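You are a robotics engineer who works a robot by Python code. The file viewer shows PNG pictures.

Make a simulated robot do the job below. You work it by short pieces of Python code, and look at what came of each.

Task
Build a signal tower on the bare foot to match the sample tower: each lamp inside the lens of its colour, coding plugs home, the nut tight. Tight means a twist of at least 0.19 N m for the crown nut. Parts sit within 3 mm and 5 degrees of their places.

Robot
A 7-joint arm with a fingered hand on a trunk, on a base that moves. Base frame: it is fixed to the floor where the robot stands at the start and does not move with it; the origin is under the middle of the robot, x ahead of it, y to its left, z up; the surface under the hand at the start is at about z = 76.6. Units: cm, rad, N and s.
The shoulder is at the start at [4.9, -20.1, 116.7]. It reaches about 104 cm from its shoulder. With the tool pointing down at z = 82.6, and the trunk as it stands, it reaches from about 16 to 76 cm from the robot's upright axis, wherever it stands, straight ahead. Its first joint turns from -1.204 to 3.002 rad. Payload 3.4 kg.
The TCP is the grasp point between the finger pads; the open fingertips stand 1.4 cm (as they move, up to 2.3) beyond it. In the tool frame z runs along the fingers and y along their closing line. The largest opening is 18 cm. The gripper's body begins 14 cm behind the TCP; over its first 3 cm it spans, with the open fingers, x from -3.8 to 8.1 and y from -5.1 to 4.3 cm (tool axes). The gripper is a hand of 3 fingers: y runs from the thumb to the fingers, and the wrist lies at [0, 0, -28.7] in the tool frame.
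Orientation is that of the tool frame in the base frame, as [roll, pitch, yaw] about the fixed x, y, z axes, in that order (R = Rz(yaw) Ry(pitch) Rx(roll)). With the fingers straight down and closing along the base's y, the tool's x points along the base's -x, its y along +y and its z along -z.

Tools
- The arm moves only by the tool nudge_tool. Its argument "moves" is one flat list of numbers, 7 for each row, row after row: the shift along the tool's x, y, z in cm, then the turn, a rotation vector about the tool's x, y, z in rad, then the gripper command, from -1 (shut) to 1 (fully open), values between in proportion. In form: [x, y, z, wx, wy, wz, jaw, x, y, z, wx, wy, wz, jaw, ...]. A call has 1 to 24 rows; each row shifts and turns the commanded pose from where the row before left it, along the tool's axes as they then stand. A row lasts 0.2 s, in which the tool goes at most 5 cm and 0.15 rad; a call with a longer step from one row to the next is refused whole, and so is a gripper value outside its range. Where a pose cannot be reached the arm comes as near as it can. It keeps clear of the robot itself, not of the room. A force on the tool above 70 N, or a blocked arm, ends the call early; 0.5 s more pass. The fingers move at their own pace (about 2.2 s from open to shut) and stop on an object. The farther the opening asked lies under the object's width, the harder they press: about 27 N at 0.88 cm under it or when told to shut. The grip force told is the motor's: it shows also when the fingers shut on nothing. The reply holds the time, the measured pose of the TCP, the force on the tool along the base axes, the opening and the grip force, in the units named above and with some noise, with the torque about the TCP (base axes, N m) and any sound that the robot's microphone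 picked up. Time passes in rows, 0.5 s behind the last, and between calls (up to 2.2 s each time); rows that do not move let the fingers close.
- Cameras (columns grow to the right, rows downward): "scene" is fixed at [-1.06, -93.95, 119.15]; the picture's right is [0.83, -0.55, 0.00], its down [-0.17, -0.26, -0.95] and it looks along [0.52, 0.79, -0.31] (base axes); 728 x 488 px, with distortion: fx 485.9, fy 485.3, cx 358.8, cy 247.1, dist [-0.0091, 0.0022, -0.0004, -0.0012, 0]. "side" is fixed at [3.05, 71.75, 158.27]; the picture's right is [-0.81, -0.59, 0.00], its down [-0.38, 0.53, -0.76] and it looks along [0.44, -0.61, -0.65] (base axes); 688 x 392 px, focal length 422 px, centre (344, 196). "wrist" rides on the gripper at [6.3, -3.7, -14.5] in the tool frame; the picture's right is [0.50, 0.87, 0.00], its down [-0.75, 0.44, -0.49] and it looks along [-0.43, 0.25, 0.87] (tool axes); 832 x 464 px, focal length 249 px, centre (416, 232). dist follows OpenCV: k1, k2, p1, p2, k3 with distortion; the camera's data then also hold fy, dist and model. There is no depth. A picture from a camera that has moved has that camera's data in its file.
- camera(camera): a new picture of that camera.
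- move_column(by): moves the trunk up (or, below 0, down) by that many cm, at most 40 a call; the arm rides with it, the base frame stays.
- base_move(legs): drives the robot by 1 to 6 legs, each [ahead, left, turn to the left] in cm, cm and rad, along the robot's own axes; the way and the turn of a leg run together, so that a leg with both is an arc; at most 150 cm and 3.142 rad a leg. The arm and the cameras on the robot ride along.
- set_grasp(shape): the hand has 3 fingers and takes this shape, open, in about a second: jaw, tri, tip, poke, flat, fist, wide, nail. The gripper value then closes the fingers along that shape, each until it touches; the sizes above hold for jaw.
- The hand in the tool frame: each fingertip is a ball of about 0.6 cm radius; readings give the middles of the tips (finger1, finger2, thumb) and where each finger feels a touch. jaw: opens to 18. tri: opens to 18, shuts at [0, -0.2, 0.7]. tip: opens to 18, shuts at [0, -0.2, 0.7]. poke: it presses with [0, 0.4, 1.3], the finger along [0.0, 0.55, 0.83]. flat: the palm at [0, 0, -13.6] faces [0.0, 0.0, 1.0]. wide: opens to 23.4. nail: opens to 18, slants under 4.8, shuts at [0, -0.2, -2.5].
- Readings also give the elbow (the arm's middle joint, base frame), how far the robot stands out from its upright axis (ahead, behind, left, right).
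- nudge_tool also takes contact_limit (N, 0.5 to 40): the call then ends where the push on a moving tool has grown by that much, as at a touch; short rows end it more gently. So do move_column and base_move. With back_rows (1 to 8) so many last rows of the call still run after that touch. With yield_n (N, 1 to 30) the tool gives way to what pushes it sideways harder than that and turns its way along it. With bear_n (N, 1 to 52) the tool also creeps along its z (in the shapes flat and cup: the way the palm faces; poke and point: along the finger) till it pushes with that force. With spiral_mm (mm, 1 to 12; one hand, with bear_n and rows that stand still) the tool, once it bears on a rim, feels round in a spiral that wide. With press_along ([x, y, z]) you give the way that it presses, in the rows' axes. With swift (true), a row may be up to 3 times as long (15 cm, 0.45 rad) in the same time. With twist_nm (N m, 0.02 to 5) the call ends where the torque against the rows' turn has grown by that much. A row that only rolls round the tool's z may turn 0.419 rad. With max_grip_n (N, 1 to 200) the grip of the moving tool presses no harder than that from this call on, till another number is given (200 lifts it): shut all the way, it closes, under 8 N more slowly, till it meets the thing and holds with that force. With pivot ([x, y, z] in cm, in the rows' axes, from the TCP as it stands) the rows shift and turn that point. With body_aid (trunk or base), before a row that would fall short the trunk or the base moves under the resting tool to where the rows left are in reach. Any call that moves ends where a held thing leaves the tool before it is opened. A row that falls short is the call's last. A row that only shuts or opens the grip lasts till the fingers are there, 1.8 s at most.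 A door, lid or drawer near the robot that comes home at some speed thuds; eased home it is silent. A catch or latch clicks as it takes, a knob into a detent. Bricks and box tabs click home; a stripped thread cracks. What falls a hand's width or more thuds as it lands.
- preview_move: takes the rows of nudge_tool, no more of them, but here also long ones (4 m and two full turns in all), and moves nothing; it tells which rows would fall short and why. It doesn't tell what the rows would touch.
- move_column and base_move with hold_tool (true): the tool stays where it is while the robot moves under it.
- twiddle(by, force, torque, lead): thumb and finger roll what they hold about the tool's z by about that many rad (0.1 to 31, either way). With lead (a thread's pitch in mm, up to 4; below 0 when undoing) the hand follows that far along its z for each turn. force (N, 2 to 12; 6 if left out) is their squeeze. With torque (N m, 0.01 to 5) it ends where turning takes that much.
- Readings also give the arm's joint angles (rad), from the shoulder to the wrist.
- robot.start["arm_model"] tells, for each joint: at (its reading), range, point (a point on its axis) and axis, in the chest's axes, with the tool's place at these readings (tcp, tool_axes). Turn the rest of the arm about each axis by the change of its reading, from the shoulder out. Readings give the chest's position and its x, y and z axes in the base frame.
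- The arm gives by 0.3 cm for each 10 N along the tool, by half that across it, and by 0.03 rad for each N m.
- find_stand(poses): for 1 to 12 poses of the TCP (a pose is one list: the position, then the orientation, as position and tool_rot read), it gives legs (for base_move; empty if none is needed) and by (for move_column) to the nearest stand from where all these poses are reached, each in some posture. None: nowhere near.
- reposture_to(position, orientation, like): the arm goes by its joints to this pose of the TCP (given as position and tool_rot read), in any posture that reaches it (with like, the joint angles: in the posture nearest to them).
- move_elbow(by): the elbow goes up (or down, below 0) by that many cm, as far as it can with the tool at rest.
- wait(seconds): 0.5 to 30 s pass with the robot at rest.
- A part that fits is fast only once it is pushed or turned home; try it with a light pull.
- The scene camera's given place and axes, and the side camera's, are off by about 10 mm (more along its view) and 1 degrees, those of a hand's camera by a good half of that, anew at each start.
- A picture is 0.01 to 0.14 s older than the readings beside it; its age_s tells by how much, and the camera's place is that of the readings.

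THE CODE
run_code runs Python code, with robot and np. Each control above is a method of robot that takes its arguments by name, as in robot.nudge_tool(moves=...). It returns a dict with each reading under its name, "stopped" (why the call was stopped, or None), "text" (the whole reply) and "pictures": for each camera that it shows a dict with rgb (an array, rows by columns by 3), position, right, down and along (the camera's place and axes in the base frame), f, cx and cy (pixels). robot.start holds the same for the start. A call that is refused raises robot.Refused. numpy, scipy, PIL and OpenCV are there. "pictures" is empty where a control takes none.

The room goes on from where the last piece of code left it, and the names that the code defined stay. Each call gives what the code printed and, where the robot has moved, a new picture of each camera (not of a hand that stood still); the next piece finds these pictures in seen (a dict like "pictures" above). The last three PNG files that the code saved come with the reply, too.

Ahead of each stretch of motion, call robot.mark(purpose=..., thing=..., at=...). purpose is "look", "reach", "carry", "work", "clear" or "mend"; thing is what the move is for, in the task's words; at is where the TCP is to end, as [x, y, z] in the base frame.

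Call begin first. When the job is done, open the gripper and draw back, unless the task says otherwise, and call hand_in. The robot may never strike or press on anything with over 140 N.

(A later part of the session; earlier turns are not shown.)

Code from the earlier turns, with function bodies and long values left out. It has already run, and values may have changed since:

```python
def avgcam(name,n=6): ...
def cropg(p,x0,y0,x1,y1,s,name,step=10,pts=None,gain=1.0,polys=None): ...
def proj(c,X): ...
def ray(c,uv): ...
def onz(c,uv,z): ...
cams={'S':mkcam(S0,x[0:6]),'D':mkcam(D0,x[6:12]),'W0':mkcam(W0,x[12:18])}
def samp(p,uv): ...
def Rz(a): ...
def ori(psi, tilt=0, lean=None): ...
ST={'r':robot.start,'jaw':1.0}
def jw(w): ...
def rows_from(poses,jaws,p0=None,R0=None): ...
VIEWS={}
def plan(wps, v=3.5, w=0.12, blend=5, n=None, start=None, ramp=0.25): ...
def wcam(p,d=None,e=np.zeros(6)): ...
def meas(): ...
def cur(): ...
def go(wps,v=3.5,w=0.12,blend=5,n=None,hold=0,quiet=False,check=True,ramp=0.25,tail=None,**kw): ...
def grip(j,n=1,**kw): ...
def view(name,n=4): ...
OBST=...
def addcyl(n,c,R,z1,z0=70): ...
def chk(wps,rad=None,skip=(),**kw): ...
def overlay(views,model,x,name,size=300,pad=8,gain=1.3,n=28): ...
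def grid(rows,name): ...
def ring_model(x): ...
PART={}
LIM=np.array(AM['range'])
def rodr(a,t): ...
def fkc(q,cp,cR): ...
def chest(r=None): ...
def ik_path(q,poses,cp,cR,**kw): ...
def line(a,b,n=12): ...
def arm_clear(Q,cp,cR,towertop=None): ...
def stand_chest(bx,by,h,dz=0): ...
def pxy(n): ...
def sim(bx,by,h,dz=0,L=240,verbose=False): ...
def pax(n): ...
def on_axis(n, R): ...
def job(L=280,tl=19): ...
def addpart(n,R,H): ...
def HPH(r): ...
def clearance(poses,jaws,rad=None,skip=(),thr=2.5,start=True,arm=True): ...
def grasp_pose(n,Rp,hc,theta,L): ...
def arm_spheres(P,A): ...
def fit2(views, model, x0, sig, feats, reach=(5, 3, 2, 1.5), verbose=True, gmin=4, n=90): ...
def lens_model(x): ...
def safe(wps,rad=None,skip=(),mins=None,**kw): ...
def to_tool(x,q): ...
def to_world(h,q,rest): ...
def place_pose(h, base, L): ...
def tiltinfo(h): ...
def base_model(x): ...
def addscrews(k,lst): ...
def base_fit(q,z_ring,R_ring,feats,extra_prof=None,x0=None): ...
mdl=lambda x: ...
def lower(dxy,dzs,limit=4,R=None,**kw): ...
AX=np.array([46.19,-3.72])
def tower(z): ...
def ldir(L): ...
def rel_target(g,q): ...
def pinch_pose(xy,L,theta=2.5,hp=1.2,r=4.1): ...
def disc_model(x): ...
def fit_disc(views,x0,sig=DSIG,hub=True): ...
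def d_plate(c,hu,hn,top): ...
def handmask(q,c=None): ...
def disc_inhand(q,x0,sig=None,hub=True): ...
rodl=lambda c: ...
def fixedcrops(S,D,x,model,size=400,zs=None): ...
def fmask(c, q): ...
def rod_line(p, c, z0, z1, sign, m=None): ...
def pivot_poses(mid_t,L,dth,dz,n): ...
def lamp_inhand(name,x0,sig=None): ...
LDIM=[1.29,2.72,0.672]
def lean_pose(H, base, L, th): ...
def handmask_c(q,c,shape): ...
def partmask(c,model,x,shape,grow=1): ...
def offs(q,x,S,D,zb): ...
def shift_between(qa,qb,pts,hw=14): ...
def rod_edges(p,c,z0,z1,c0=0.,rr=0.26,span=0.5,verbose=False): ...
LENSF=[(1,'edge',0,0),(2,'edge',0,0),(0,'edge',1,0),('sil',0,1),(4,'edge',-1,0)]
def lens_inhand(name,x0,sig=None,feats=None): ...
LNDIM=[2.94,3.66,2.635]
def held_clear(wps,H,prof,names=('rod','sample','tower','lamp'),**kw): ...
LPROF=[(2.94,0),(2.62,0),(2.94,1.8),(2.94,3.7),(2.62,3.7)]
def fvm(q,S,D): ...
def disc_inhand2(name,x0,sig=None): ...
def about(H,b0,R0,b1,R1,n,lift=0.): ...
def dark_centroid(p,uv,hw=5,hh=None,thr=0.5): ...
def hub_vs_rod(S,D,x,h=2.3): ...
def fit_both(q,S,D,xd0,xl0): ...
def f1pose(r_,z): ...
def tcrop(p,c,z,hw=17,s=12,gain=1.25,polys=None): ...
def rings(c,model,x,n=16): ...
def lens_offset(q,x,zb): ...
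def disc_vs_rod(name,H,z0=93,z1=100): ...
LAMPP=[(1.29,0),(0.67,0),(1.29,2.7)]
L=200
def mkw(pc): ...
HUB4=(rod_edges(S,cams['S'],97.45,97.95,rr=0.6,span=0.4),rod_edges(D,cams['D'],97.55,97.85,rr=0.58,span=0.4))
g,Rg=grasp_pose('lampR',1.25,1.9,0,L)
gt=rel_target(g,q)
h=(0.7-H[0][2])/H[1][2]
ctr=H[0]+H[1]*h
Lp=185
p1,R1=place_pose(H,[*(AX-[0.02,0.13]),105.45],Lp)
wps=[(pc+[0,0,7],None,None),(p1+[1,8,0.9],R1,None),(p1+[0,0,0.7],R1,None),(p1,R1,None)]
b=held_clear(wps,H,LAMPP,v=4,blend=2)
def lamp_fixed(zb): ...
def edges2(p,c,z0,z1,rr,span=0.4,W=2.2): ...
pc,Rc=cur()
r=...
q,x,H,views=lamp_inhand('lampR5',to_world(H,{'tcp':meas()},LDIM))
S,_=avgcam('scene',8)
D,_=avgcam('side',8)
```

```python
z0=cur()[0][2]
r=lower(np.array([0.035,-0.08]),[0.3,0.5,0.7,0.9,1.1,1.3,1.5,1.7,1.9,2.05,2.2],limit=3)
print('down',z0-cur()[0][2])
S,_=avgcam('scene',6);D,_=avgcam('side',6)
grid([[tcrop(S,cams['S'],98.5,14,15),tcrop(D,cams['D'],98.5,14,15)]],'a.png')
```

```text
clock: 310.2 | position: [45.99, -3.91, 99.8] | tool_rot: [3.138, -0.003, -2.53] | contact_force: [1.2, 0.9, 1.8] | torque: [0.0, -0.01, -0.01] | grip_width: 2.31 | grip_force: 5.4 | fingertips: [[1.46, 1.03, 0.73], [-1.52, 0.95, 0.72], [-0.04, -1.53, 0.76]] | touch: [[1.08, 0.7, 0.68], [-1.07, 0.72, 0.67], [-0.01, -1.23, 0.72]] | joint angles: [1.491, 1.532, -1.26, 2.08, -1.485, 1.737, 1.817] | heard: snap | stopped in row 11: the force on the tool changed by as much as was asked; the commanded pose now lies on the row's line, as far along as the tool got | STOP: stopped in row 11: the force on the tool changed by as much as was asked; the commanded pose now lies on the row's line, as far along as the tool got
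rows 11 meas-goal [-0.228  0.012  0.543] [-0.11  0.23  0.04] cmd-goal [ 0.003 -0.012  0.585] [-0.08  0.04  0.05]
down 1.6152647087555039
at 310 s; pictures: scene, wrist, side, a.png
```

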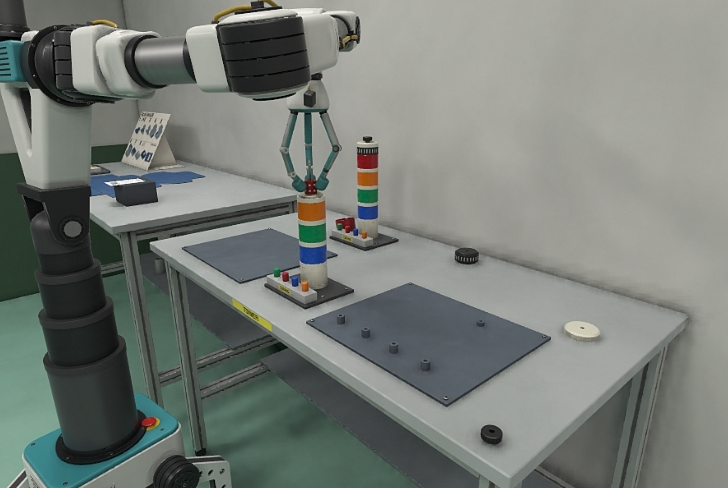

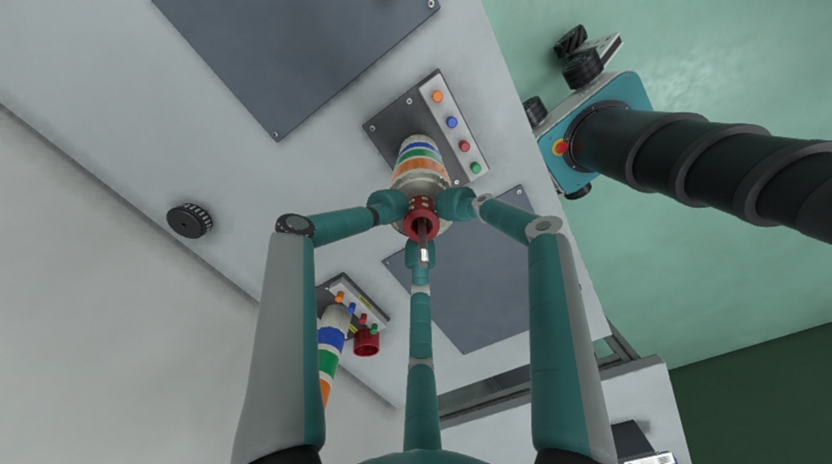

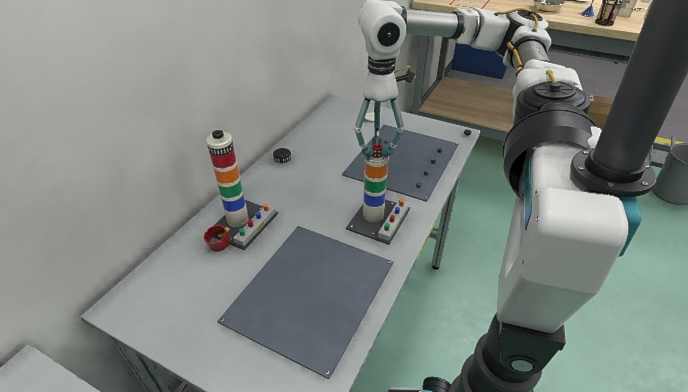

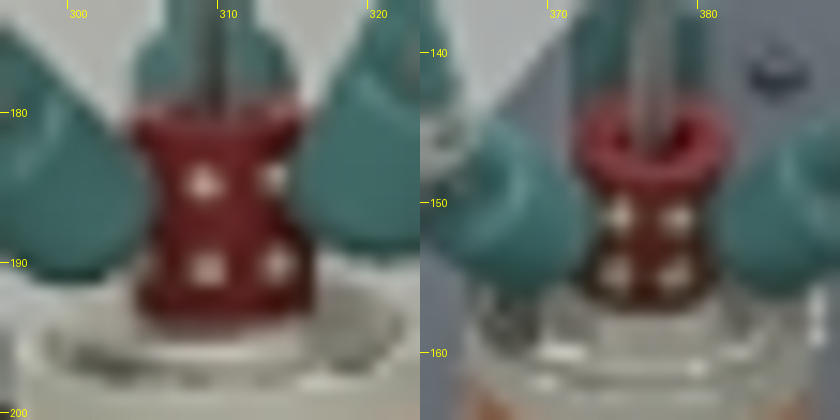

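```python
qq=VIEWS['d2e'];cw=wcam(qq)
for nm,uv in (('green',(117,200)),('red',(122,177)),('blue',(127,151)),('orange',(133,122))): print(nm,onz(cw,uv,80.5).round(2))
for nm,uv,z in (('block end a',(146,214),78.8),('block end b',(112,205),78.8),('plate',(163,211),76.75),('plate',(191,109),76.75),('plate',(51,27),76.75)): print(nm,onz(cw,uv,z).round(2))
views=[(qq,cw,None)]
x=fit2(views,lens_model,np.r_[PART['lensR'][:5],LNDIM],[.4,.4,.1,.05,.05,.005,.02,.01],LENSF)
grid([[cropg(qq,10,90,210,250,4,None,gain=1.3,polys=rings(cw,lens_model,x,30))]+overlay([(D,cams['D'],None)],lens_model,x,None,size=500,pad=25)],'a.png')
```

```text
green [69.55 24.27 80.5 ]
red [69.95 20.68 80.5 ]
blue [70.41 17.06 80.5 ]
orange [70.84 13.4  80.5 ]
block end a [67.36 25.82 78.8 ]
block end b [70.89 27.56 78.8 ]
plate [66.89 26.08 76.75]
plate [69.1  10.26 76.75]
plate [81.93 12.66 76.75]
fit [74.356 28.479 76.626 -0.022  0.229  2.933  3.724  2.647] sd [0.051 0.081 0.065 0.003 0.003 0.005 0.014 0.009] n 312 rms 0.91
at 310 s; pictures: a.png
```

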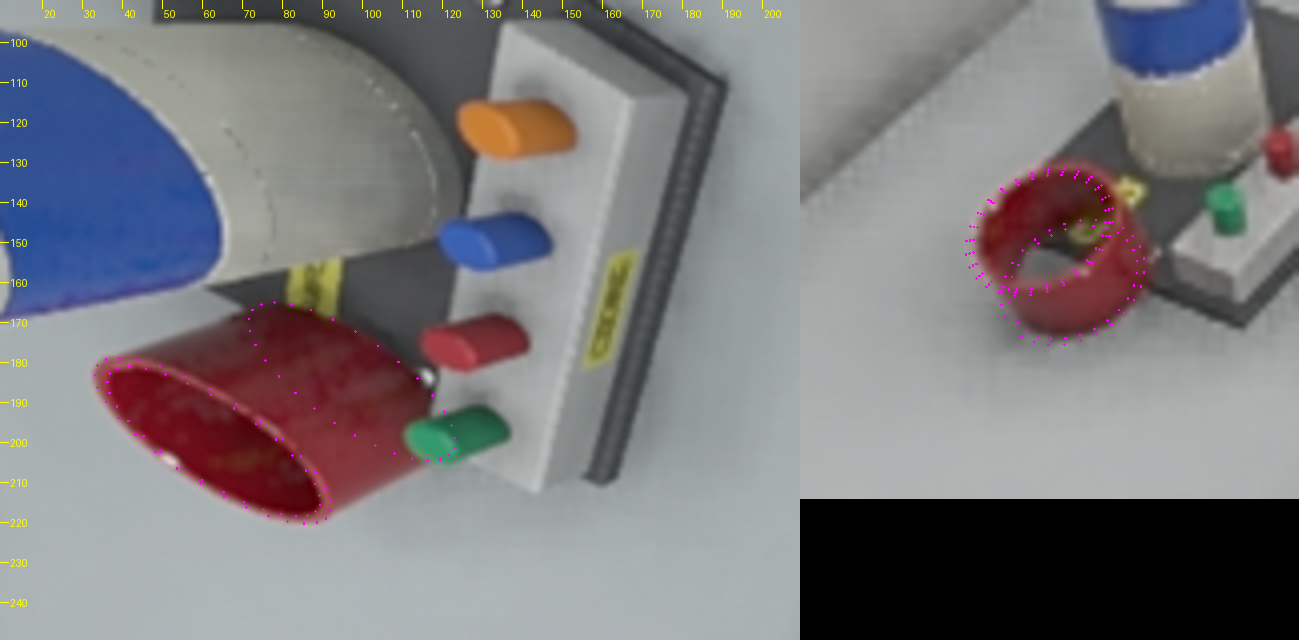

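```python
sc=np.array([70.19,18.85]);su=np.array([-0.118,0.993]);sv=np.array([su[1],-su[0]])
def d_box(P,c,u,v,hu,hv,z1):
    d=np.c_[np.abs((P[:,:2]-c)@u)-hu,np.abs((P[:,:2]-c)@v)-hv,P[:,2]-z1];return np.linalg.norm(np.maximum(d,0),axis=1)+np.minimum(d.max(1),0)
OBST['sblock']=lambda P:d_box(P,sc,su,sv,7.3,1.8,79.0)
addcyl('spG',(69.55,24.27),0.7,80.6);addcyl('spR',(69.95,20.68),0.7,80.6)
OBST.pop('hub',None);addcyl('lamp',AX,1.27,99.95)
PART['lensR'][:5]=[74.34,28.25,76.6,-0.02,0.235];addpart('lensR',2.93,3.7)
pc,Rc=cur();j0=ST['jaw'];ST['jaw']=jw(3.5);a=pax('lensR')
for L in (100,120,140,160,185,210):
    g,Rg=grasp_pose('lensR',2.93,2.5,0,L);pre=g+a*4.5
    wps=[(pc+[0,0,7.8],None,None),(pc+[5,10,7.8],None,None),(pre+[-7,5,9],Rg,jw(7.4)),(pre,Rg,jw(7.4)),(g,Rg,None)]
    print(L,end=' ');chk(wps,v=3.8,blend=2,skip=('tower','lamp'))
ST['jaw']=j0
```

```text
100 clear 30 {'rod': (1.32, 0, 1), 'table': (1.48, 30, 0), 'lensR': (0.86, 30, 0), 'sblock': (0.02, 30, 2), 'spG': (0.7, 30, 12), 'arm': {'rod': (4.7, 17), 'sample': (3.4, 29)}, 'ik': (6.57, 'J5', 0.0)}
120 clear 26 {'rod': (1.32, 0, 1), 'table': (1.57, 26, 0), 'lensR': (0.86, 26, 1), 'sblock': (0.58, 26, 2), 'spG': (1.11, 26, 12), 'arm': {'rod': (9.7, 14), 'sample': (3.8, 25)}, 'ik': (0.0, 'J7', 0.02)}
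140 clear 25 {'rod': (1.32, 0, 1), 'sample': (1.9, 25, 12), 'table': (1.78, 25, 0), 'lensR': (0.86, 25, 1), 'sblock': (1.8, 25, 2), 'arm': {'rod': (9.9, 14), 'sample': (3.8, 24)}, 'ik': (0.0, 'J6', 0.07)}
160 clear 25 {'rod': (1.32, 0, 1), 'sample': (0.83, 25, 12), 'table': (1.91, 25, 1), 'lensR': (0.86, 25, 0), 'arm': {'rod': (9.9, 13), 'sample': (3.8, 24)}, 'ik': (0.0, 'J6', 0.07)}
185 clear 25 {'rod': (1.32, 0, 1), 'sample': (2.3, 25, 12), 'table': (1.61, 25, 1), 'lensR': (0.86, 25, 0), 'sblock': (1.63, 25, 0), 'arm': {'rod': (9.9, 13), 'sample': (3.8, 24)}, 'ik': (0.0, 'J6', 0.07)}
210 clear 25 {'rod': (1.32, 0, 1), 'sample': (1.49, 25, 21), 'table': (1.48, 25, 1), 'lensR': (0.86, 25, 0), 'sblock': (0.02, 25, 0), 'spG': (1.15, 25, 10), 'arm': {'rod': (9.9, 13), 'sample': (3.8, 24)}, 'ik': (0.0, 'J6', 0.07)}
at 310 s; pictures: none, as the robot has not moved
```

```python
L=187;g,Rg=grasp_pose('lensR',2.93,2.5,0,L);pre=g+a*4.8
def mkw(pc): return [(pc+[0,0,7.9],None,None),(pc+[5,10,7.9],None,None),(pre+[-7,6,9],Rg,jw(7.3)),(pre,Rg,jw(7.3))]
pc,Rc=cur();j0=ST['jaw'];ST['jaw']=jw(3.5);c=safe(mkw(pc),v=3.8,blend=2,mins={'arm':3,'sample':1.5})
poses,jaws,_=plan(mkw(pc),v=3.8,blend=2);c2=clearance(poses[2:],jaws[2:],start=False);print(c2);ST['jaw']=j0
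assert c2.get('rod',(9,))[0]>0.8
robot.mark(purpose='clear',thing='red lamp',at=[float(v) for v in pc+[0,0,7.9]])
r=grip(jw(3.5));pc,Rc=cur()
robot.mark(purpose='reach',thing='red lens',at=[float(v) for v in g])
r=go(mkw(pc),v=3.8,blend=2);print(r['elbow'])
q=view('lensR1');views=[(q,wcam(q),handmask(q))]
x=fit2(views,lens_model,np.r_[PART['lensR'][:5],LNDIM],[.4,.4,.08,.03,.03,.01,.03,.01],LENSF)
S,_=avgcam('scene',4);D,_=avgcam('side',4)
grid([overlay(views,lens_model,x,None,size=420,pad=12,n=30)+[tcrop(S,cams['S'],96,30,7),tcrop(D,cams['D'],96,30,7)]],'a.png')
```

```text
clear 24 {'rod': (1.32, 0, 1), 'tower': (1.34, 0, 2), 'lamp': (0.35, 0, 1), 'arm': {'rod': (10.1, 13), 'sample': (7.5, 23)}, 'ik': (0.0, 'J6', 0.07)}
{'rod': (1.32, 0, 1), 'lamp': (1.64, 0, 1)}
clock: 311.5 | position: [45.96, -3.91, 99.77] | tool_rot: [3.138, -0.003, -2.53] | contact_force: [-0.6, 0.2, -0.4] | mean force: [0.38, 0.08, 0.63] | torque: [0.0, 0.0, -0.02] | grip_width: 3.53 | grip_force: 0.1 | fingertips: [[2.0, 1.2, 0.66], [-2.05, 1.21, 0.6], [0.01, -2.39, 0.73]] | joint angles: [1.491, 1.532, -1.26, 2.082, -1.487, 1.737, 1.817] | STOP: None
rows 1 meas-goal [-0.261  0.024 -0.072] [-0.04  0.19 -0.01] cmd-goal [-0.009  0.013 -0.019] [-0.01 -0.07 -0.08]
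clock: 317.5 | position: [74.16, 30.17, 84.28] | tool_rot: [-2.948, -0.124, -2.504] | contact_force: [0.4, -0.5, -0.3] | torque: [0.03, -0.02, 0.01] | grip_width: 7.3 | grip_force: 0.0 | fingertips: [[3.7, 2.03, 0.67], [-3.64, 2.16, 0.72], [-0.08, -4.27, 0.71]] | joint angles: [1.492, 0.108, -1.569, 0.428, -1.812, 1.573, 1.555] | STOP: None
rows 24 meas-goal [-0.042  0.113 -0.112] [0.11 0.19 0.2 ] cmd-goal [-0.045  0.04  -0.012] [-0.03 -0.01  0.04]
[46.41, 13.63, 118.06]
fit [74.274 28.213 76.589 -0.03   0.209  2.938  3.627  2.64 ] sd [0.011 0.009 0.051 0.003 0.003 0.007 0.025 0.006] n 288 rms 0.68
at 317 s; pictures: scene, wrist, side, a.png
```

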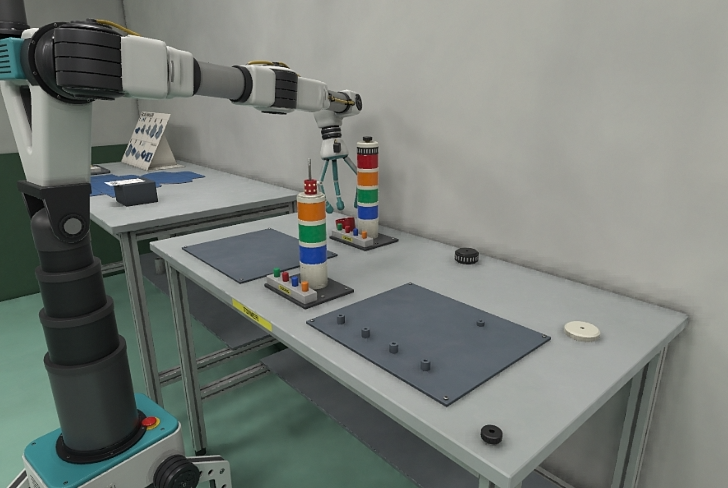

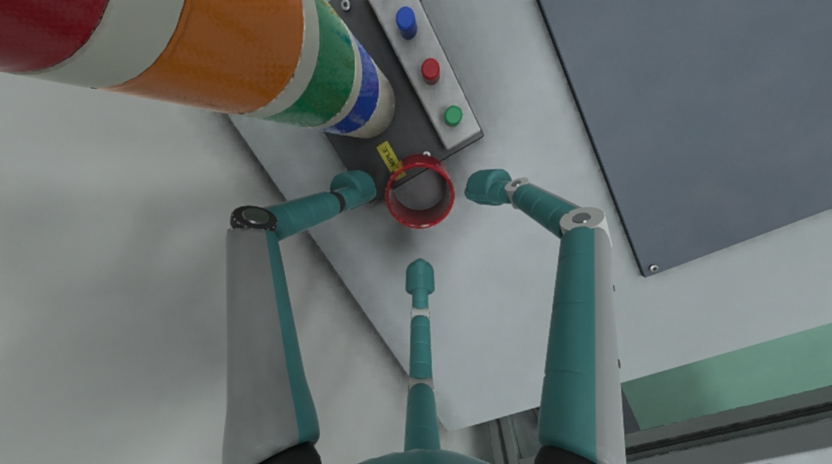

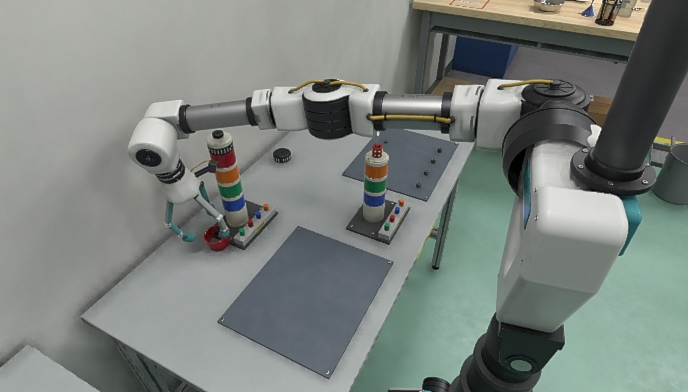

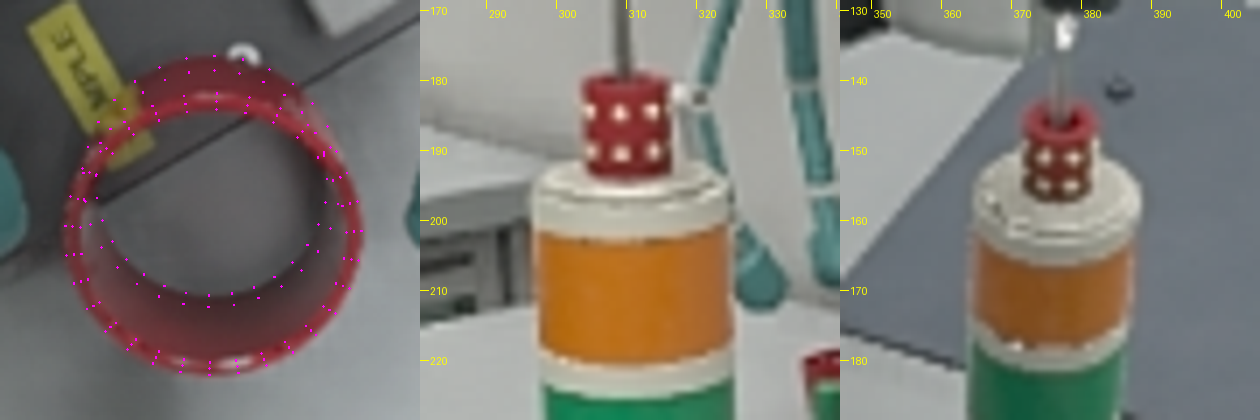

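```python
PART['lensR'][:5]=x[:5];addpart('lensR',2.93,3.7);a=pax('lensR')
g=np.array(x[:3])+2.5*a-Rg@[0,0.03,0.7];gt=rel_target(g,q)
wps=[(gt+a*2.5,Rg,None),(gt,Rg,None)]
safe(wps,v=1.4,blend=1,mins={'arm':2.5,'sample':1.5})
r=go(wps,v=1.4,blend=1)
q,x,H,views,ctr=lens_inhand('lensR2',np.r_[x[:5],LNDIM],[.3,.3,.1,.01,.01,.01,.03,.01])
assert np.hypot(*ctr[:2])<0.35
r=grip(-1,n=2,max_grip_n=7)
q,x,H,views,ctr=lens_inhand('lensR3',np.r_[x[:5],LNDIM])
overlay(views,lens_model,x,'a.png',size=400,pad=12,n=30)
OBST.pop('lensR',None)
pc,Rc=cur();Lp=185;tgt=AX-[0.05,0.08]
p1,R1=place_pose(H,[*tgt,105.6],Lp);p2,_=place_pose(H,[*tgt,98.3],Lp)
wps=[(pc+a*6,None,None),(pc+[-7,4,19],None,None),(p1+[5,8,0.6],R1,None),(p1+[0,0,0.5],R1,None),(p2,R1,None)]
chk(wps,rad=3.5,v=3.8,blend=1.5);held_clear(wps,H,LPROF,v=3.8,blend=1.5)
```

```text
clear 5 {'sample': (2.33, 5, 12), 'table': (1.72, 5, 1), 'lensR': (0.67, 5, 1), 'sblock': (1.33, 5, 0), 'arm': {'rod': (12.6, 4), 'sample': (3.6, 4)}, 'ik': (0.0, 'J4', 0.37)}
clock: 318.9 | position: [74.06, 28.83, 79.89] | tool_rot: [-2.946, -0.123, -2.505] | contact_force: [-0.9, 0.0, 0.3] | torque: [-0.02, 0.0, 0.02] | grip_width: 7.3 | grip_force: 0.2 | fingertips: [[3.7, 2.03, 0.67], [-3.64, 2.16, 0.72], [-0.08, -4.27, 0.71]] | joint angles: [1.449, 0.136, -1.583, 0.449, -1.813, 1.522, 1.564] | STOP: None
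rows 5 meas-goal [-0.142  0.041  0.068] [0.05 0.08 0.16] cmd-goal [ 0.007 -0.016 -0.006] [ 0.01  0.02 -0.06]
fit [74.241 28.254 76.653 -0.035  0.216  2.943  3.619  2.643] sd [0.01  0.01  0.047 0.002 0.003 0.007 0.022 0.007] n 286 rms 0.79
centre [-0.143  0.059  0.7  ] h 2.5868678305836106 tilt 1.3 toward tool angle 170, base [-0.2   0.07  3.29]
clock: 320.3 | position: [74.05, 28.85, 79.87] | tool_rot: [-2.946, -0.123, -2.505] | contact_force: [0.3, 0.2, 0.5] | mean force: [-0.1, 0.07, 0.37] | torque: [-0.02, 0.03, 0.02] | grip_width: 5.41 | grip_force: 6.9 | fingertips: [[2.85, 1.71, 0.71], [-2.9, 1.73, 0.69], [-0.01, -3.14, 0.64]] | touch: [[2.59, 1.51, 0.66], [-2.61, 1.47, 0.71], [0.07, -2.79, 0.68]] | joint angles: [1.449, 0.136, -1.583, 0.449, -1.812, 1.52, 1.564] | STOP: None
rows 2 meas-goal [-0.159  0.077  0.054] [0.04 0.06 0.21] cmd-goal [ 0.004 -0.001 -0.003] [0.08 0.02 0.04]
fit [74.141 28.288 76.712 -0.031  0.222  2.942  3.581  2.646] sd [0.013 0.012 0.065 0.003 0.003 0.009 0.03  0.009] n 233 rms 0.68
centre [-0.088  0.114  0.7  ] h 2.504701747481988 tilt 0.9 toward tool angle 173, base [-0.13  0.12  3.2 ]
clear 26 {'rod': (2.37, 23, 1), 'sample': (2.43, 0, 12), 'table': (1.87, 0, 1), 'sblock': (1.32, 0, 0), 'lamp': (1.56, 26, 1), 'arm': {'rod': (12.0, 0), 'sample': (3.5, 0)}, 'ik': (0.0, 'J6', 0.04)}
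held {'rod': (1.52, 21), 'sample': (3.39, 1), 'tower': (1.1, 26), 'lamp': (1.26, 26)}
at 320 s; pictures: scene, wrist, side, a.png
```

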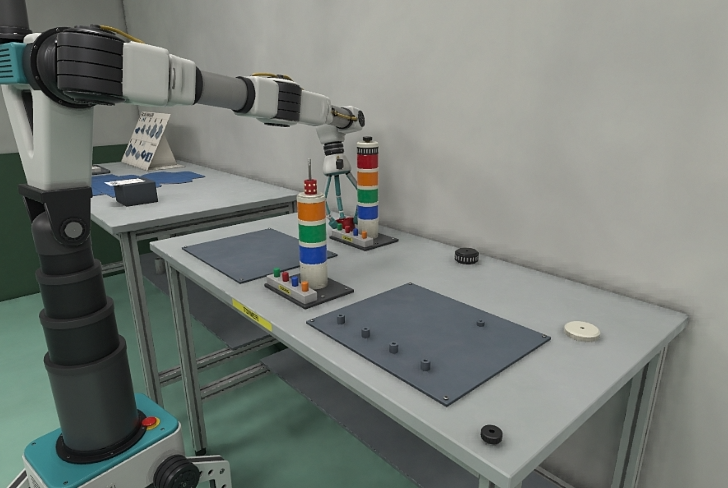

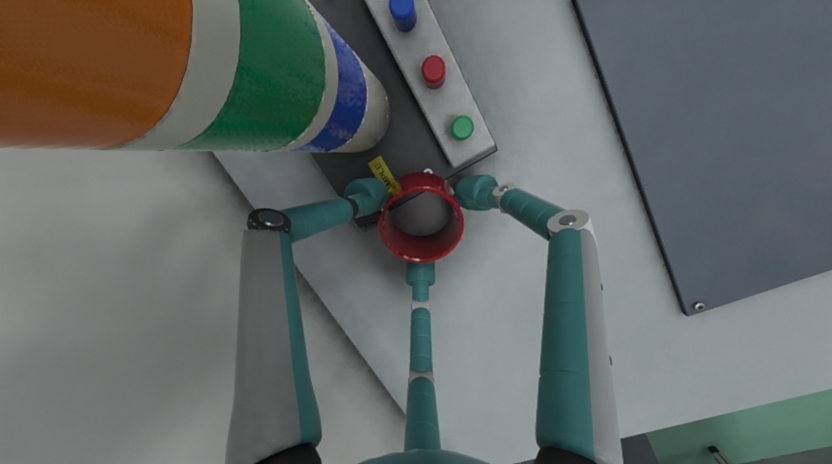

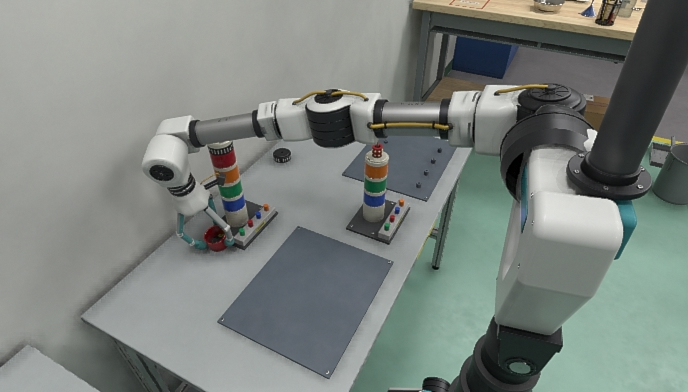

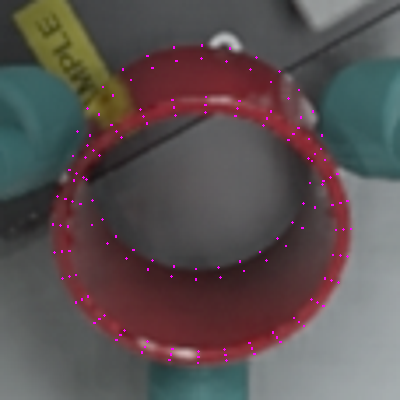

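```python
assert r['grip_force']>5 and all(t is not None for t in r['touch'])
robot.mark(purpose='carry',thing='red lens',at=[float(v) for v in p2-[0,0,1.4]])
r=go(wps,v=3.8,blend=1.5)
q,x,H,views,ctr=lens_inhand('lensR4',to_world(H,{'tcp':meas()},LNDIM))
def lens_offset2(q,x,zb):
    S,_=avgcam('scene',6);D,_=avgcam('side',6);fv=fvm(q,S,D)
    xl=fit2(fv,lens_model,x,[.3,.3,.2,.003,.003,.03,.05,.01],[(1,'edge',-1,0),(0,'edge',1,0),('sil',0,1)],reach=(2,1.5,1.2))
    xt=fit2(fv,lens_model,np.r_[AX,zb-4.7,0,0,2.92,4.5,2.62],[.3,.3,.001,.001,.001,.05,.001,.001],[('sil',0,1)],reach=(2,1.5,1.2))
    cw=wcam(q);xp=fit2([(q,cw,handmask(q))],ring_model,np.r_[AX+(x[:2]-xl[:2]),zb+0.45,0,0,LDIM],[.3,.3,.1,.003,.003,.005,.005,.005],[(1,'edge',0,0),(2,'edge',0,0)],reach=(3,2,1.5))
    print('lens-below',xl[:2]-xt[:2],'lens-lamp (wrist)',x[:2]-xp[:2])
    grid([overlay([(q,cw,None)],lens_model,x,None,size=420,pad=25)+overlay(fv,lens_model,xl,None,size=420,pad=14,n=16)],'a.png');return xl,xt
xl,xt=lens_offset2(q,x,96.8)
```

```text
clock: 327.2 | position: [46.17, -4.0, 101.65] | tool_rot: [-3.141, -0.02, -2.531] | contact_force: [0.3, 0.1, 0.5] | torque: [0.01, 0.01, 0.0] | grip_width: 5.42 | grip_force: 6.9 | fingertips: [[2.85, 1.71, 0.71], [-2.96, 1.61, 0.75], [0.04, -3.33, 0.71]] | touch: [[2.45, 1.42, 0.72], [-2.64, 1.52, 0.71], [0.04, -2.83, 0.67]] | joint angles: [1.775, 1.513, -1.47, 2.066, -1.445, 1.806, 1.829] | STOP: None
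rows 26 meas-goal [ 0.028 -0.064  0.144] [-0.06  0.22 -0.02] cmd-goal [ 0.037 -0.011  0.062] [-0.07  0.01  0.08]
fit [46.186 -3.911 98.519  0.008  0.012  2.94   3.547  2.663] sd [0.012 0.024 0.063 0.003 0.003 0.009 0.03  0.009] n 241 rms 0.79
centre [-0.111  0.076  0.7  ] h 2.4292696610607813 tilt 0.4 toward tool angle -146, base [-0.13  0.07  3.13]
fit [46.214 -3.838 98.291  0.008  0.011  2.927  3.612  2.663] sd [0.041 0.054 0.027 0.003 0.003 0.023 0.038 0.01 ] n 146 rms 0.45
fit [46.124 -3.907 92.1   -0.     0.     2.891  4.5    2.62 ] sd [0.027 0.05  0.001 0.001 0.001 0.019 0.001 0.001] n 52 rms 0.5
fit [46.216 -3.822 97.414  0.    -0.     1.292  2.72   0.679] sd [0.018 0.034 0.075 0.003 0.003 0.005 0.005 0.005] n 188 rms 0.7
lens-below [0.09  0.069] lens-lamp (wrist) [-0.031 -0.09 ]
at 327 s; pictures: scene, wrist, side, a.png
```

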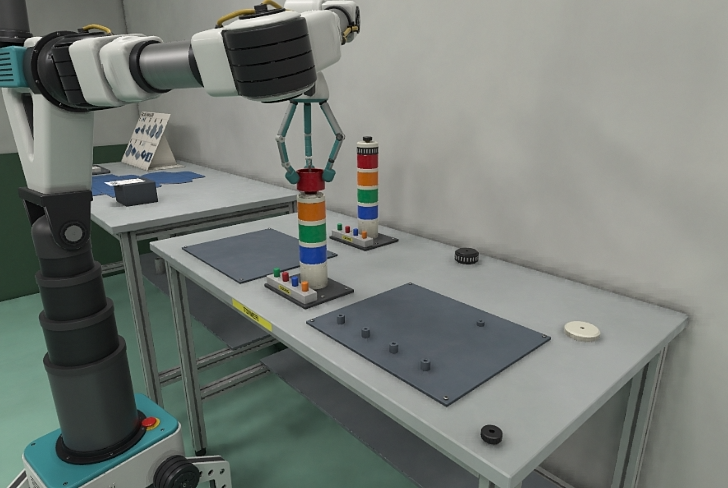

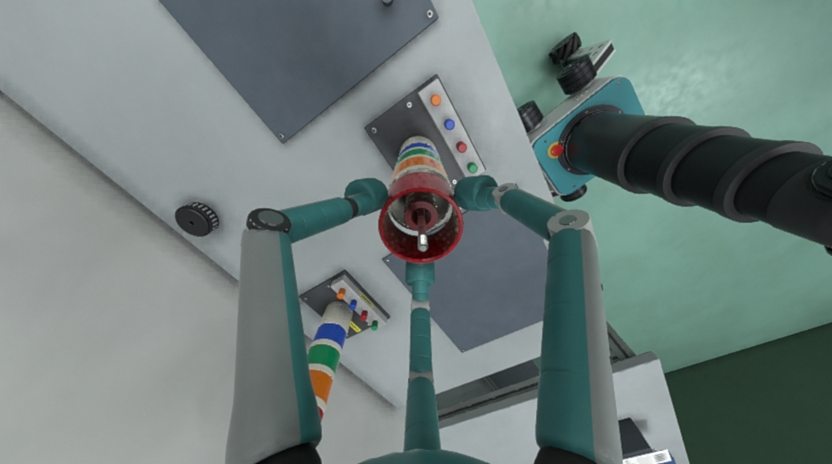

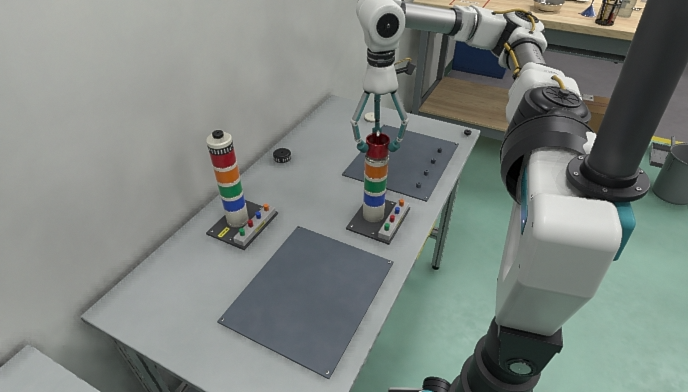

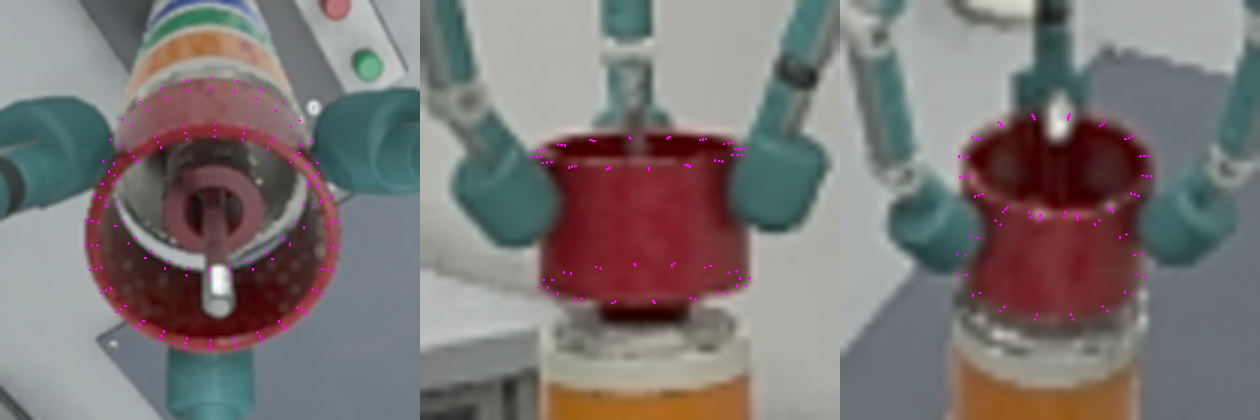

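```python
pc,Rc=cur();z0=pc[2]
r=lower(np.array([-0.02,0.02]),[0.4,0.7,0.95,1.15,1.35,1.55,1.75,1.9],limit=3.5)
print('went down',z0-cur()[0][2])
q,x,H,views,ctr=lens_inhand('lensR5',to_world(H,{'tcp':meas()},LNDIM))
xl,xt=lens_offset2(q,x,96.8)
qa=VIEWS['d3b'];qb=VIEWS['lampG4'];qc=VIEWS['d4b'];S,_=avgcam('scene',10)
grid([[cropg(qa,150,40,310,180,3.3,None,gain=1.8),cropg(qb,45,65,185,160,4.2,None,gain=1.6),cropg(qc,300,380,370,445,6,None,gain=1.8)],[cropg(S,448,240,486,272,12,None,gain=1.6),cropg(S,348,132,386,170,11,None,gain=1.6),cropg(S,558,310,606,348,10,None,gain=1.1)]],'b.png')
```

```text
clock: 329.3 | position: [46.12, -3.85, 100.16] | tool_rot: [-3.138, -0.018, -2.529] | contact_force: [0.3, 0.0, 2.0] | torque: [-0.01, -0.04, 0.02] | grip_width: 5.41 | grip_force: 6.8 | fingertips: [[2.89, 1.63, 0.67], [-2.91, 1.74, 0.65], [0.04, -3.33, 0.71]] | touch: [[2.56, 1.37, 0.68], [-2.63, 1.54, 0.67], [-0.06, -2.87, 0.72]] | joint angles: [1.747, 1.52, -1.482, 2.075, -1.466, 1.772, 1.826] | stopped in row 8: the force on the tool changed by as much as was asked; the commanded pose now lies on the row's line, as far along as the tool got | STOP: stopped in row 8: the force on the tool changed by as much as was asked; the commanded pose now lies on the row's line, as far along as the tool got
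rows 8 meas-goal [-0.039  0.076  0.492] [-0.06  0.02  0.03] cmd-goal [-0.005  0.001  0.502] [-0.07 -0.01  0.  ]
went down 1.3982978728484454
fit [46.127 -3.757 96.98   0.008  0.009  2.935  3.637  2.657] sd [0.013 0.024 0.064 0.003 0.003 0.009 0.034 0.009] n 238 rms 0.84
centre [-0.102  0.081  0.7  ] h 2.4786209617788795 tilt 0.3 toward tool angle 169, base [-0.12  0.08  3.18]
fit [46.222 -3.769 96.867  0.008  0.008  2.911  3.659  2.657] sd [0.04  0.05  0.026 0.003 0.003 0.022 0.036 0.01 ] n 143 rms 0.3
fit [46.172 -3.852 92.1   -0.     0.     2.9    4.5    2.62 ] sd [0.031 0.059 0.001 0.001 0.001 0.02  0.001 0.001] n 51 rms 0.57
fit [46.101 -3.756 97.438 -0.    -0.001  1.292  2.72   0.679] sd [0.017 0.033 0.067 0.003 0.003 0.004 0.005 0.005] n 176 rms 0.59
lens-below [0.05  0.083] lens-lamp (wrist) [ 0.026 -0.001]
at 329 s; pictures: scene, wrist, side, a.png, b.png
```

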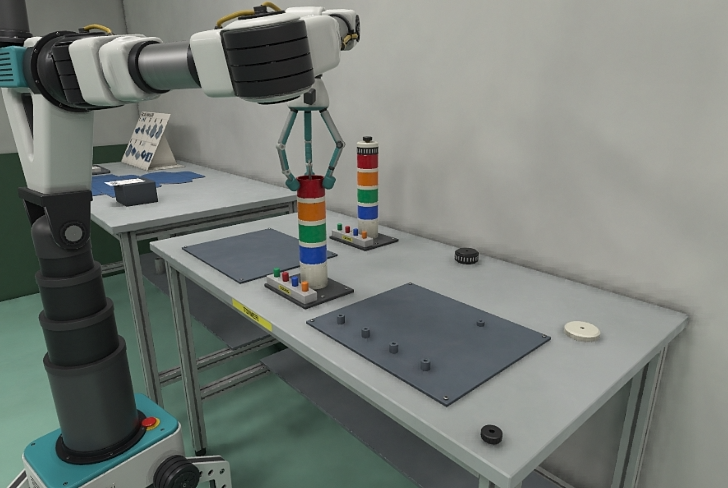

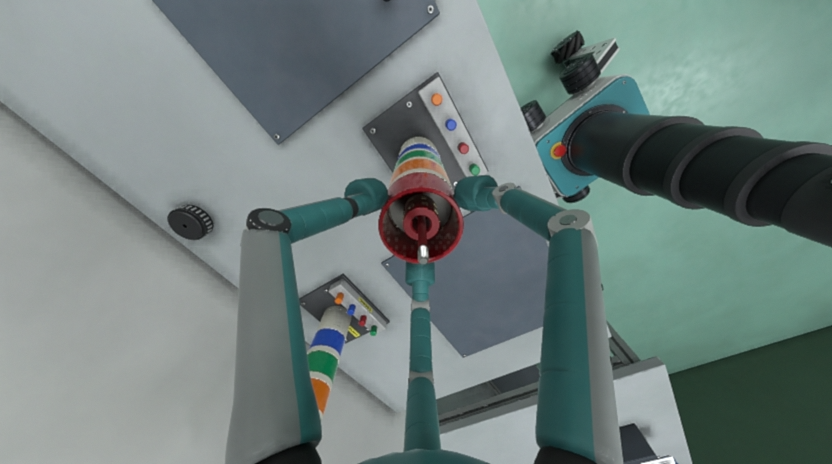

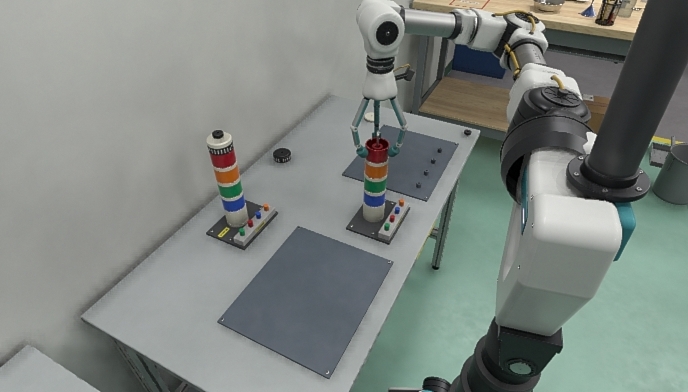

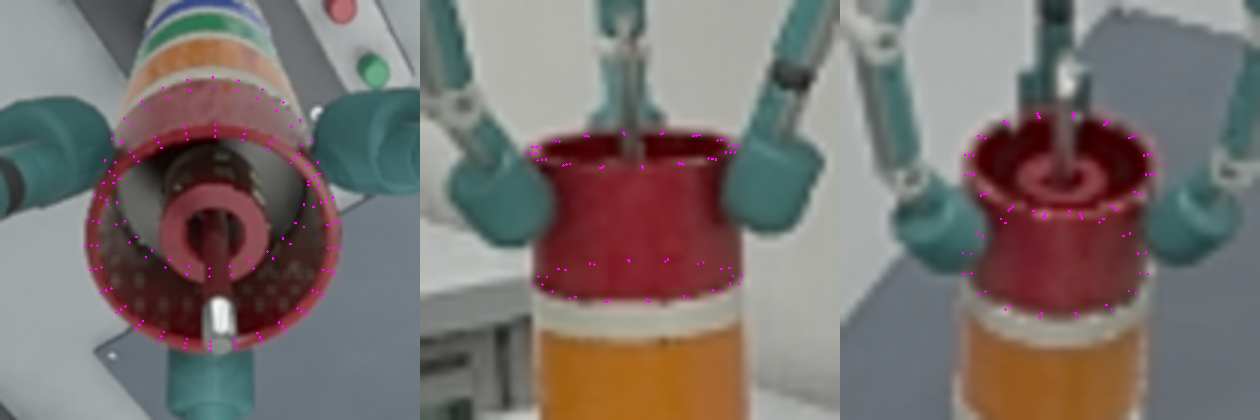

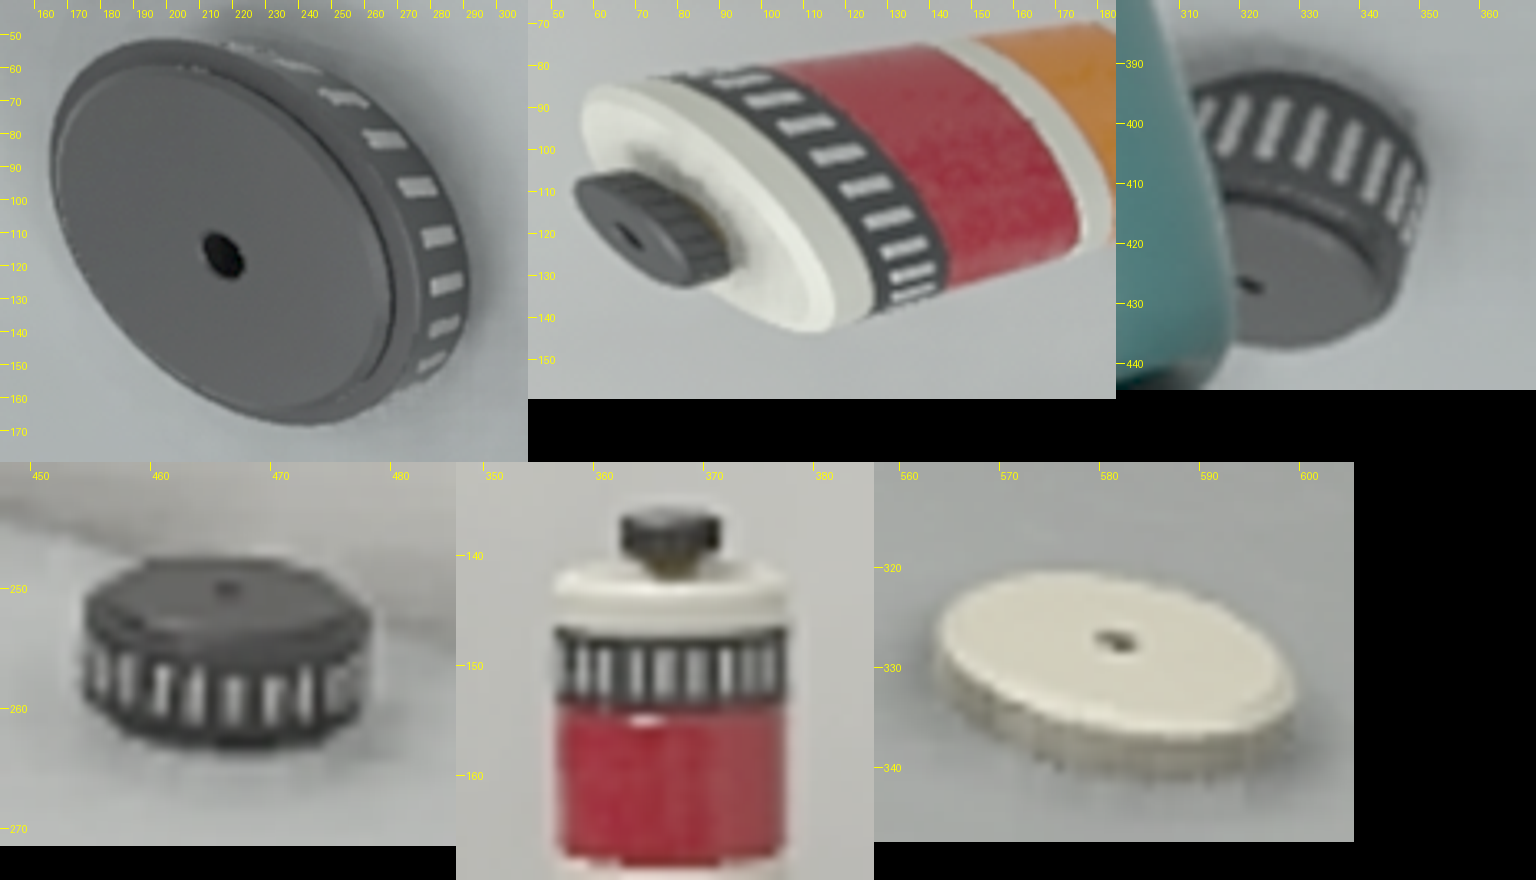

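```python
c=cams['S'];nrm=np.array([-np.sin(0.129),np.cos(0.129),0]);p0=np.array([27.6,49.6,0])
for uv in ((262,383),(205,397),(200,450),(195,372)):
    d=ray(c,uv);t=((p0-c['C'])@nrm)/(d@nrm);print(uv,(c['C']+t*d).round(1))
cropg(S,130,300,560,488,3,'a.png',step=20,gain=1.5)
r=ST['r'];print(r['robot x, y, heading'],r['chest position'],r['stands out'],r['trunk travel left (down, up)'])
```

```text
(262, 383) [52.7 52.9 16.7]
(205, 397) [31.7 50.1 20.8]
(200, 450) [27.7 49.6  1.5]
(195, 372) [29.6 49.9 31.3]
[0.17, 21.13, 0.301] [2.49, 21.25, 121.65] [45.1, 27.7, 25.7, 66.2] [-32.3, 22.0]
at 329 s; pictures: a.png
```

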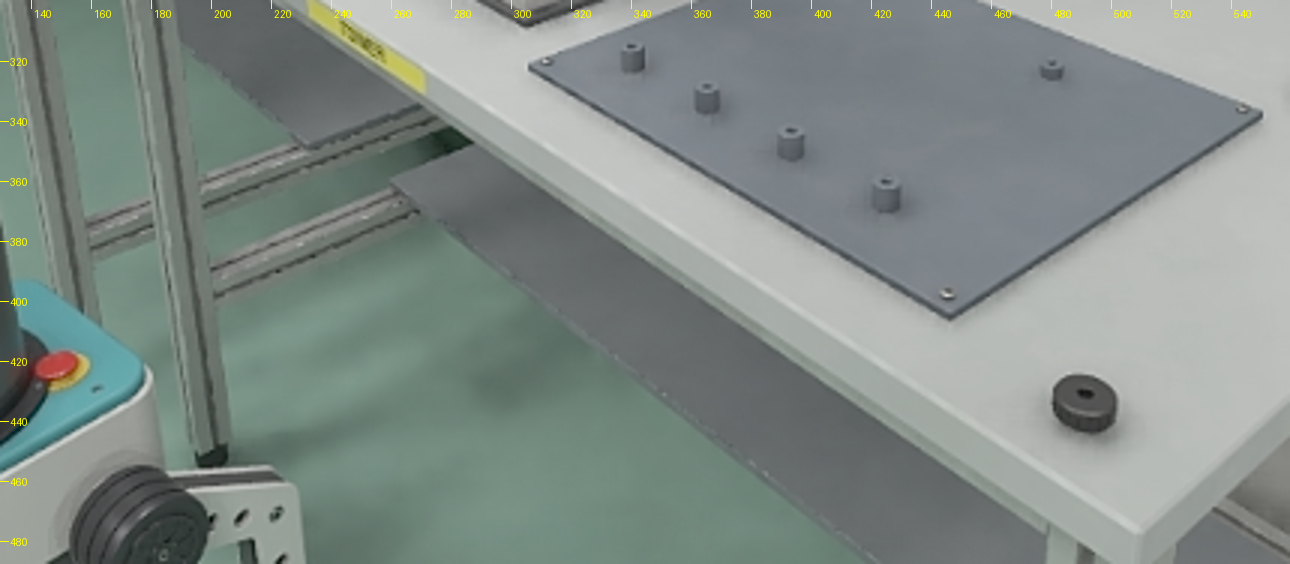

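```python
BUZ=np.array([86.2,-10.4]);CAP=np.array([75.7,-49.5]);NUT=np.array([41.5,-59.5])
def sim2(bx,by,h,dz=0,L=205):
    cp0,cR0=chest();q=np.array(ST['r']['joint angles']);last=fkc(q,cp0,cR0)[2:]
    Q,E=ik_path(q,line(last,(last[0]+[0,0,7],last[1]),2),cp0,cR0,it=10);q=Q[-1]
    cp,cR=stand_chest(bx,by,h,dz);last=fkc(q,cp,cR)[2:];out=[];R=ori(L-150)
    P=lambda xy,z:(np.r_[xy,z],R)
    for n,wp in (('buz',[P(BUZ,83),P(BUZ,78),P(BUZ,86),P(AX,108.5),P(AX,102.2),P(AX,107.5)]),('cap',[P(CAP,82),P(CAP,77.4),P(CAP,85),P(AX,107.5),P(AX,103.7),P(AX,107.5)]),('nut',[P(NUT,82),P(NUT,77.6),P(NUT,85),P(AX,108),P(AX,105.3)])):
        poses=[]
        for w in wp: poses+=line(last,w,4);last=w
        Q,E=ik_path(q,poses,cp,cR,it=10);q=Q[-1];m=np.minimum(Q-LIM[:,0],LIM[:,1]-Q);ac=arm_clear(Q,cp,cR)
        out.append((n,round(float(E.max()),1),m.min(0).round(2).tolist(),ac['rod'][0]))
    return out,q
for st in ((5.4,-4.3,0.3),(6.5,-8,0.3),(4,-8,0.42),(8,-12,0.3),(3,-8,0.5)):
    o,qe=sim2(*st);print(st,qe.round(2))
    for k in o: print('   ',k)
```

```text
(5.4, -4.3, 0.3) [ 1.79  1.8  -1.34  2.16 -1.38  1.92  1.61]
    ('buz', 0.2, [0.82, 0.72, 0.63, 0.0, 1.28, 0.05, 1.39], 2.2)
    ('cap', 20.3, [0.91, 0.6, 0.0, 0.0, 1.25, 0.01, 1.38], 15.4)
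    ('nut', 0.0, [0.9, 0.14, 0.78, 0.35, 0.99, 0.02, 1.38], 24.0)
(6.5, -8, 0.3) [ 1.72  1.71 -1.28  2.2  -1.35  1.89  1.74]
    ('buz', 0.0, [1.05, 0.83, 0.95, 0.28, 1.29, 0.02, 1.23], 7.7)
    ('cap', 23.3, [0.75, 0.63, 0.0, 0.0, 1.23, 0.0, 1.23], 15.4)
    ('nut', 0.0, [0.98, 0.09, 0.74, 0.31, 1.07, 0.05, 1.24], 24.3)
(4, -8, 0.42) [ 0.45  2.43 -0.69  2.15 -0.92  1.11  1.28]
    ('buz', 26.4, [1.06, 0.72, 0.0, 0.05, 1.28, 0.02, 1.33], 4.0)
    ('cap', 7.7, [0.73, 0.13, 0.82, 0.08, 1.28, 0.21, 1.69], 18.0)
    ('nut', 0.0, [1.44, 0.04, 0.37, 0.36, 1.71, 0.84, 1.72], 24.1)
(8, -12, 0.3) [ 0.44  2.03 -0.26  2.26 -1.14  1.43  1.72]
    ('buz', 0.0, [1.05, 0.94, 0.95, 0.24, 1.29, 0.06, 1.08], 11.3)
    ('cap', 0.3, [1.14, 0.44, 0.03, 0.0, 1.25, 0.17, 1.28], 17.5)
    ('nut', 0.0, [1.43, 0.08, 0.52, 0.25, 1.5, 0.53, 1.28], 24.3)
(3, -8, 0.5) [ 0.99  2.08 -0.84  2.07 -1.24  1.56  1.51]
    ('buz', 21.3, [0.19, 0.64, 0.0, 0.09, 1.08, 0.03, 1.38], 3.6)
    ('cap', 38.1, [0.0, 0.37, 0.8, 0.0, 1.28, 0.0, 1.84], 14.7)
    ('nut', 36.6, [0.0, 0.48, 1.73, 0.0, 1.48, 0.0, 1.49], 16.5)
at 329 s; pictures: none, as the robot has not moved
```

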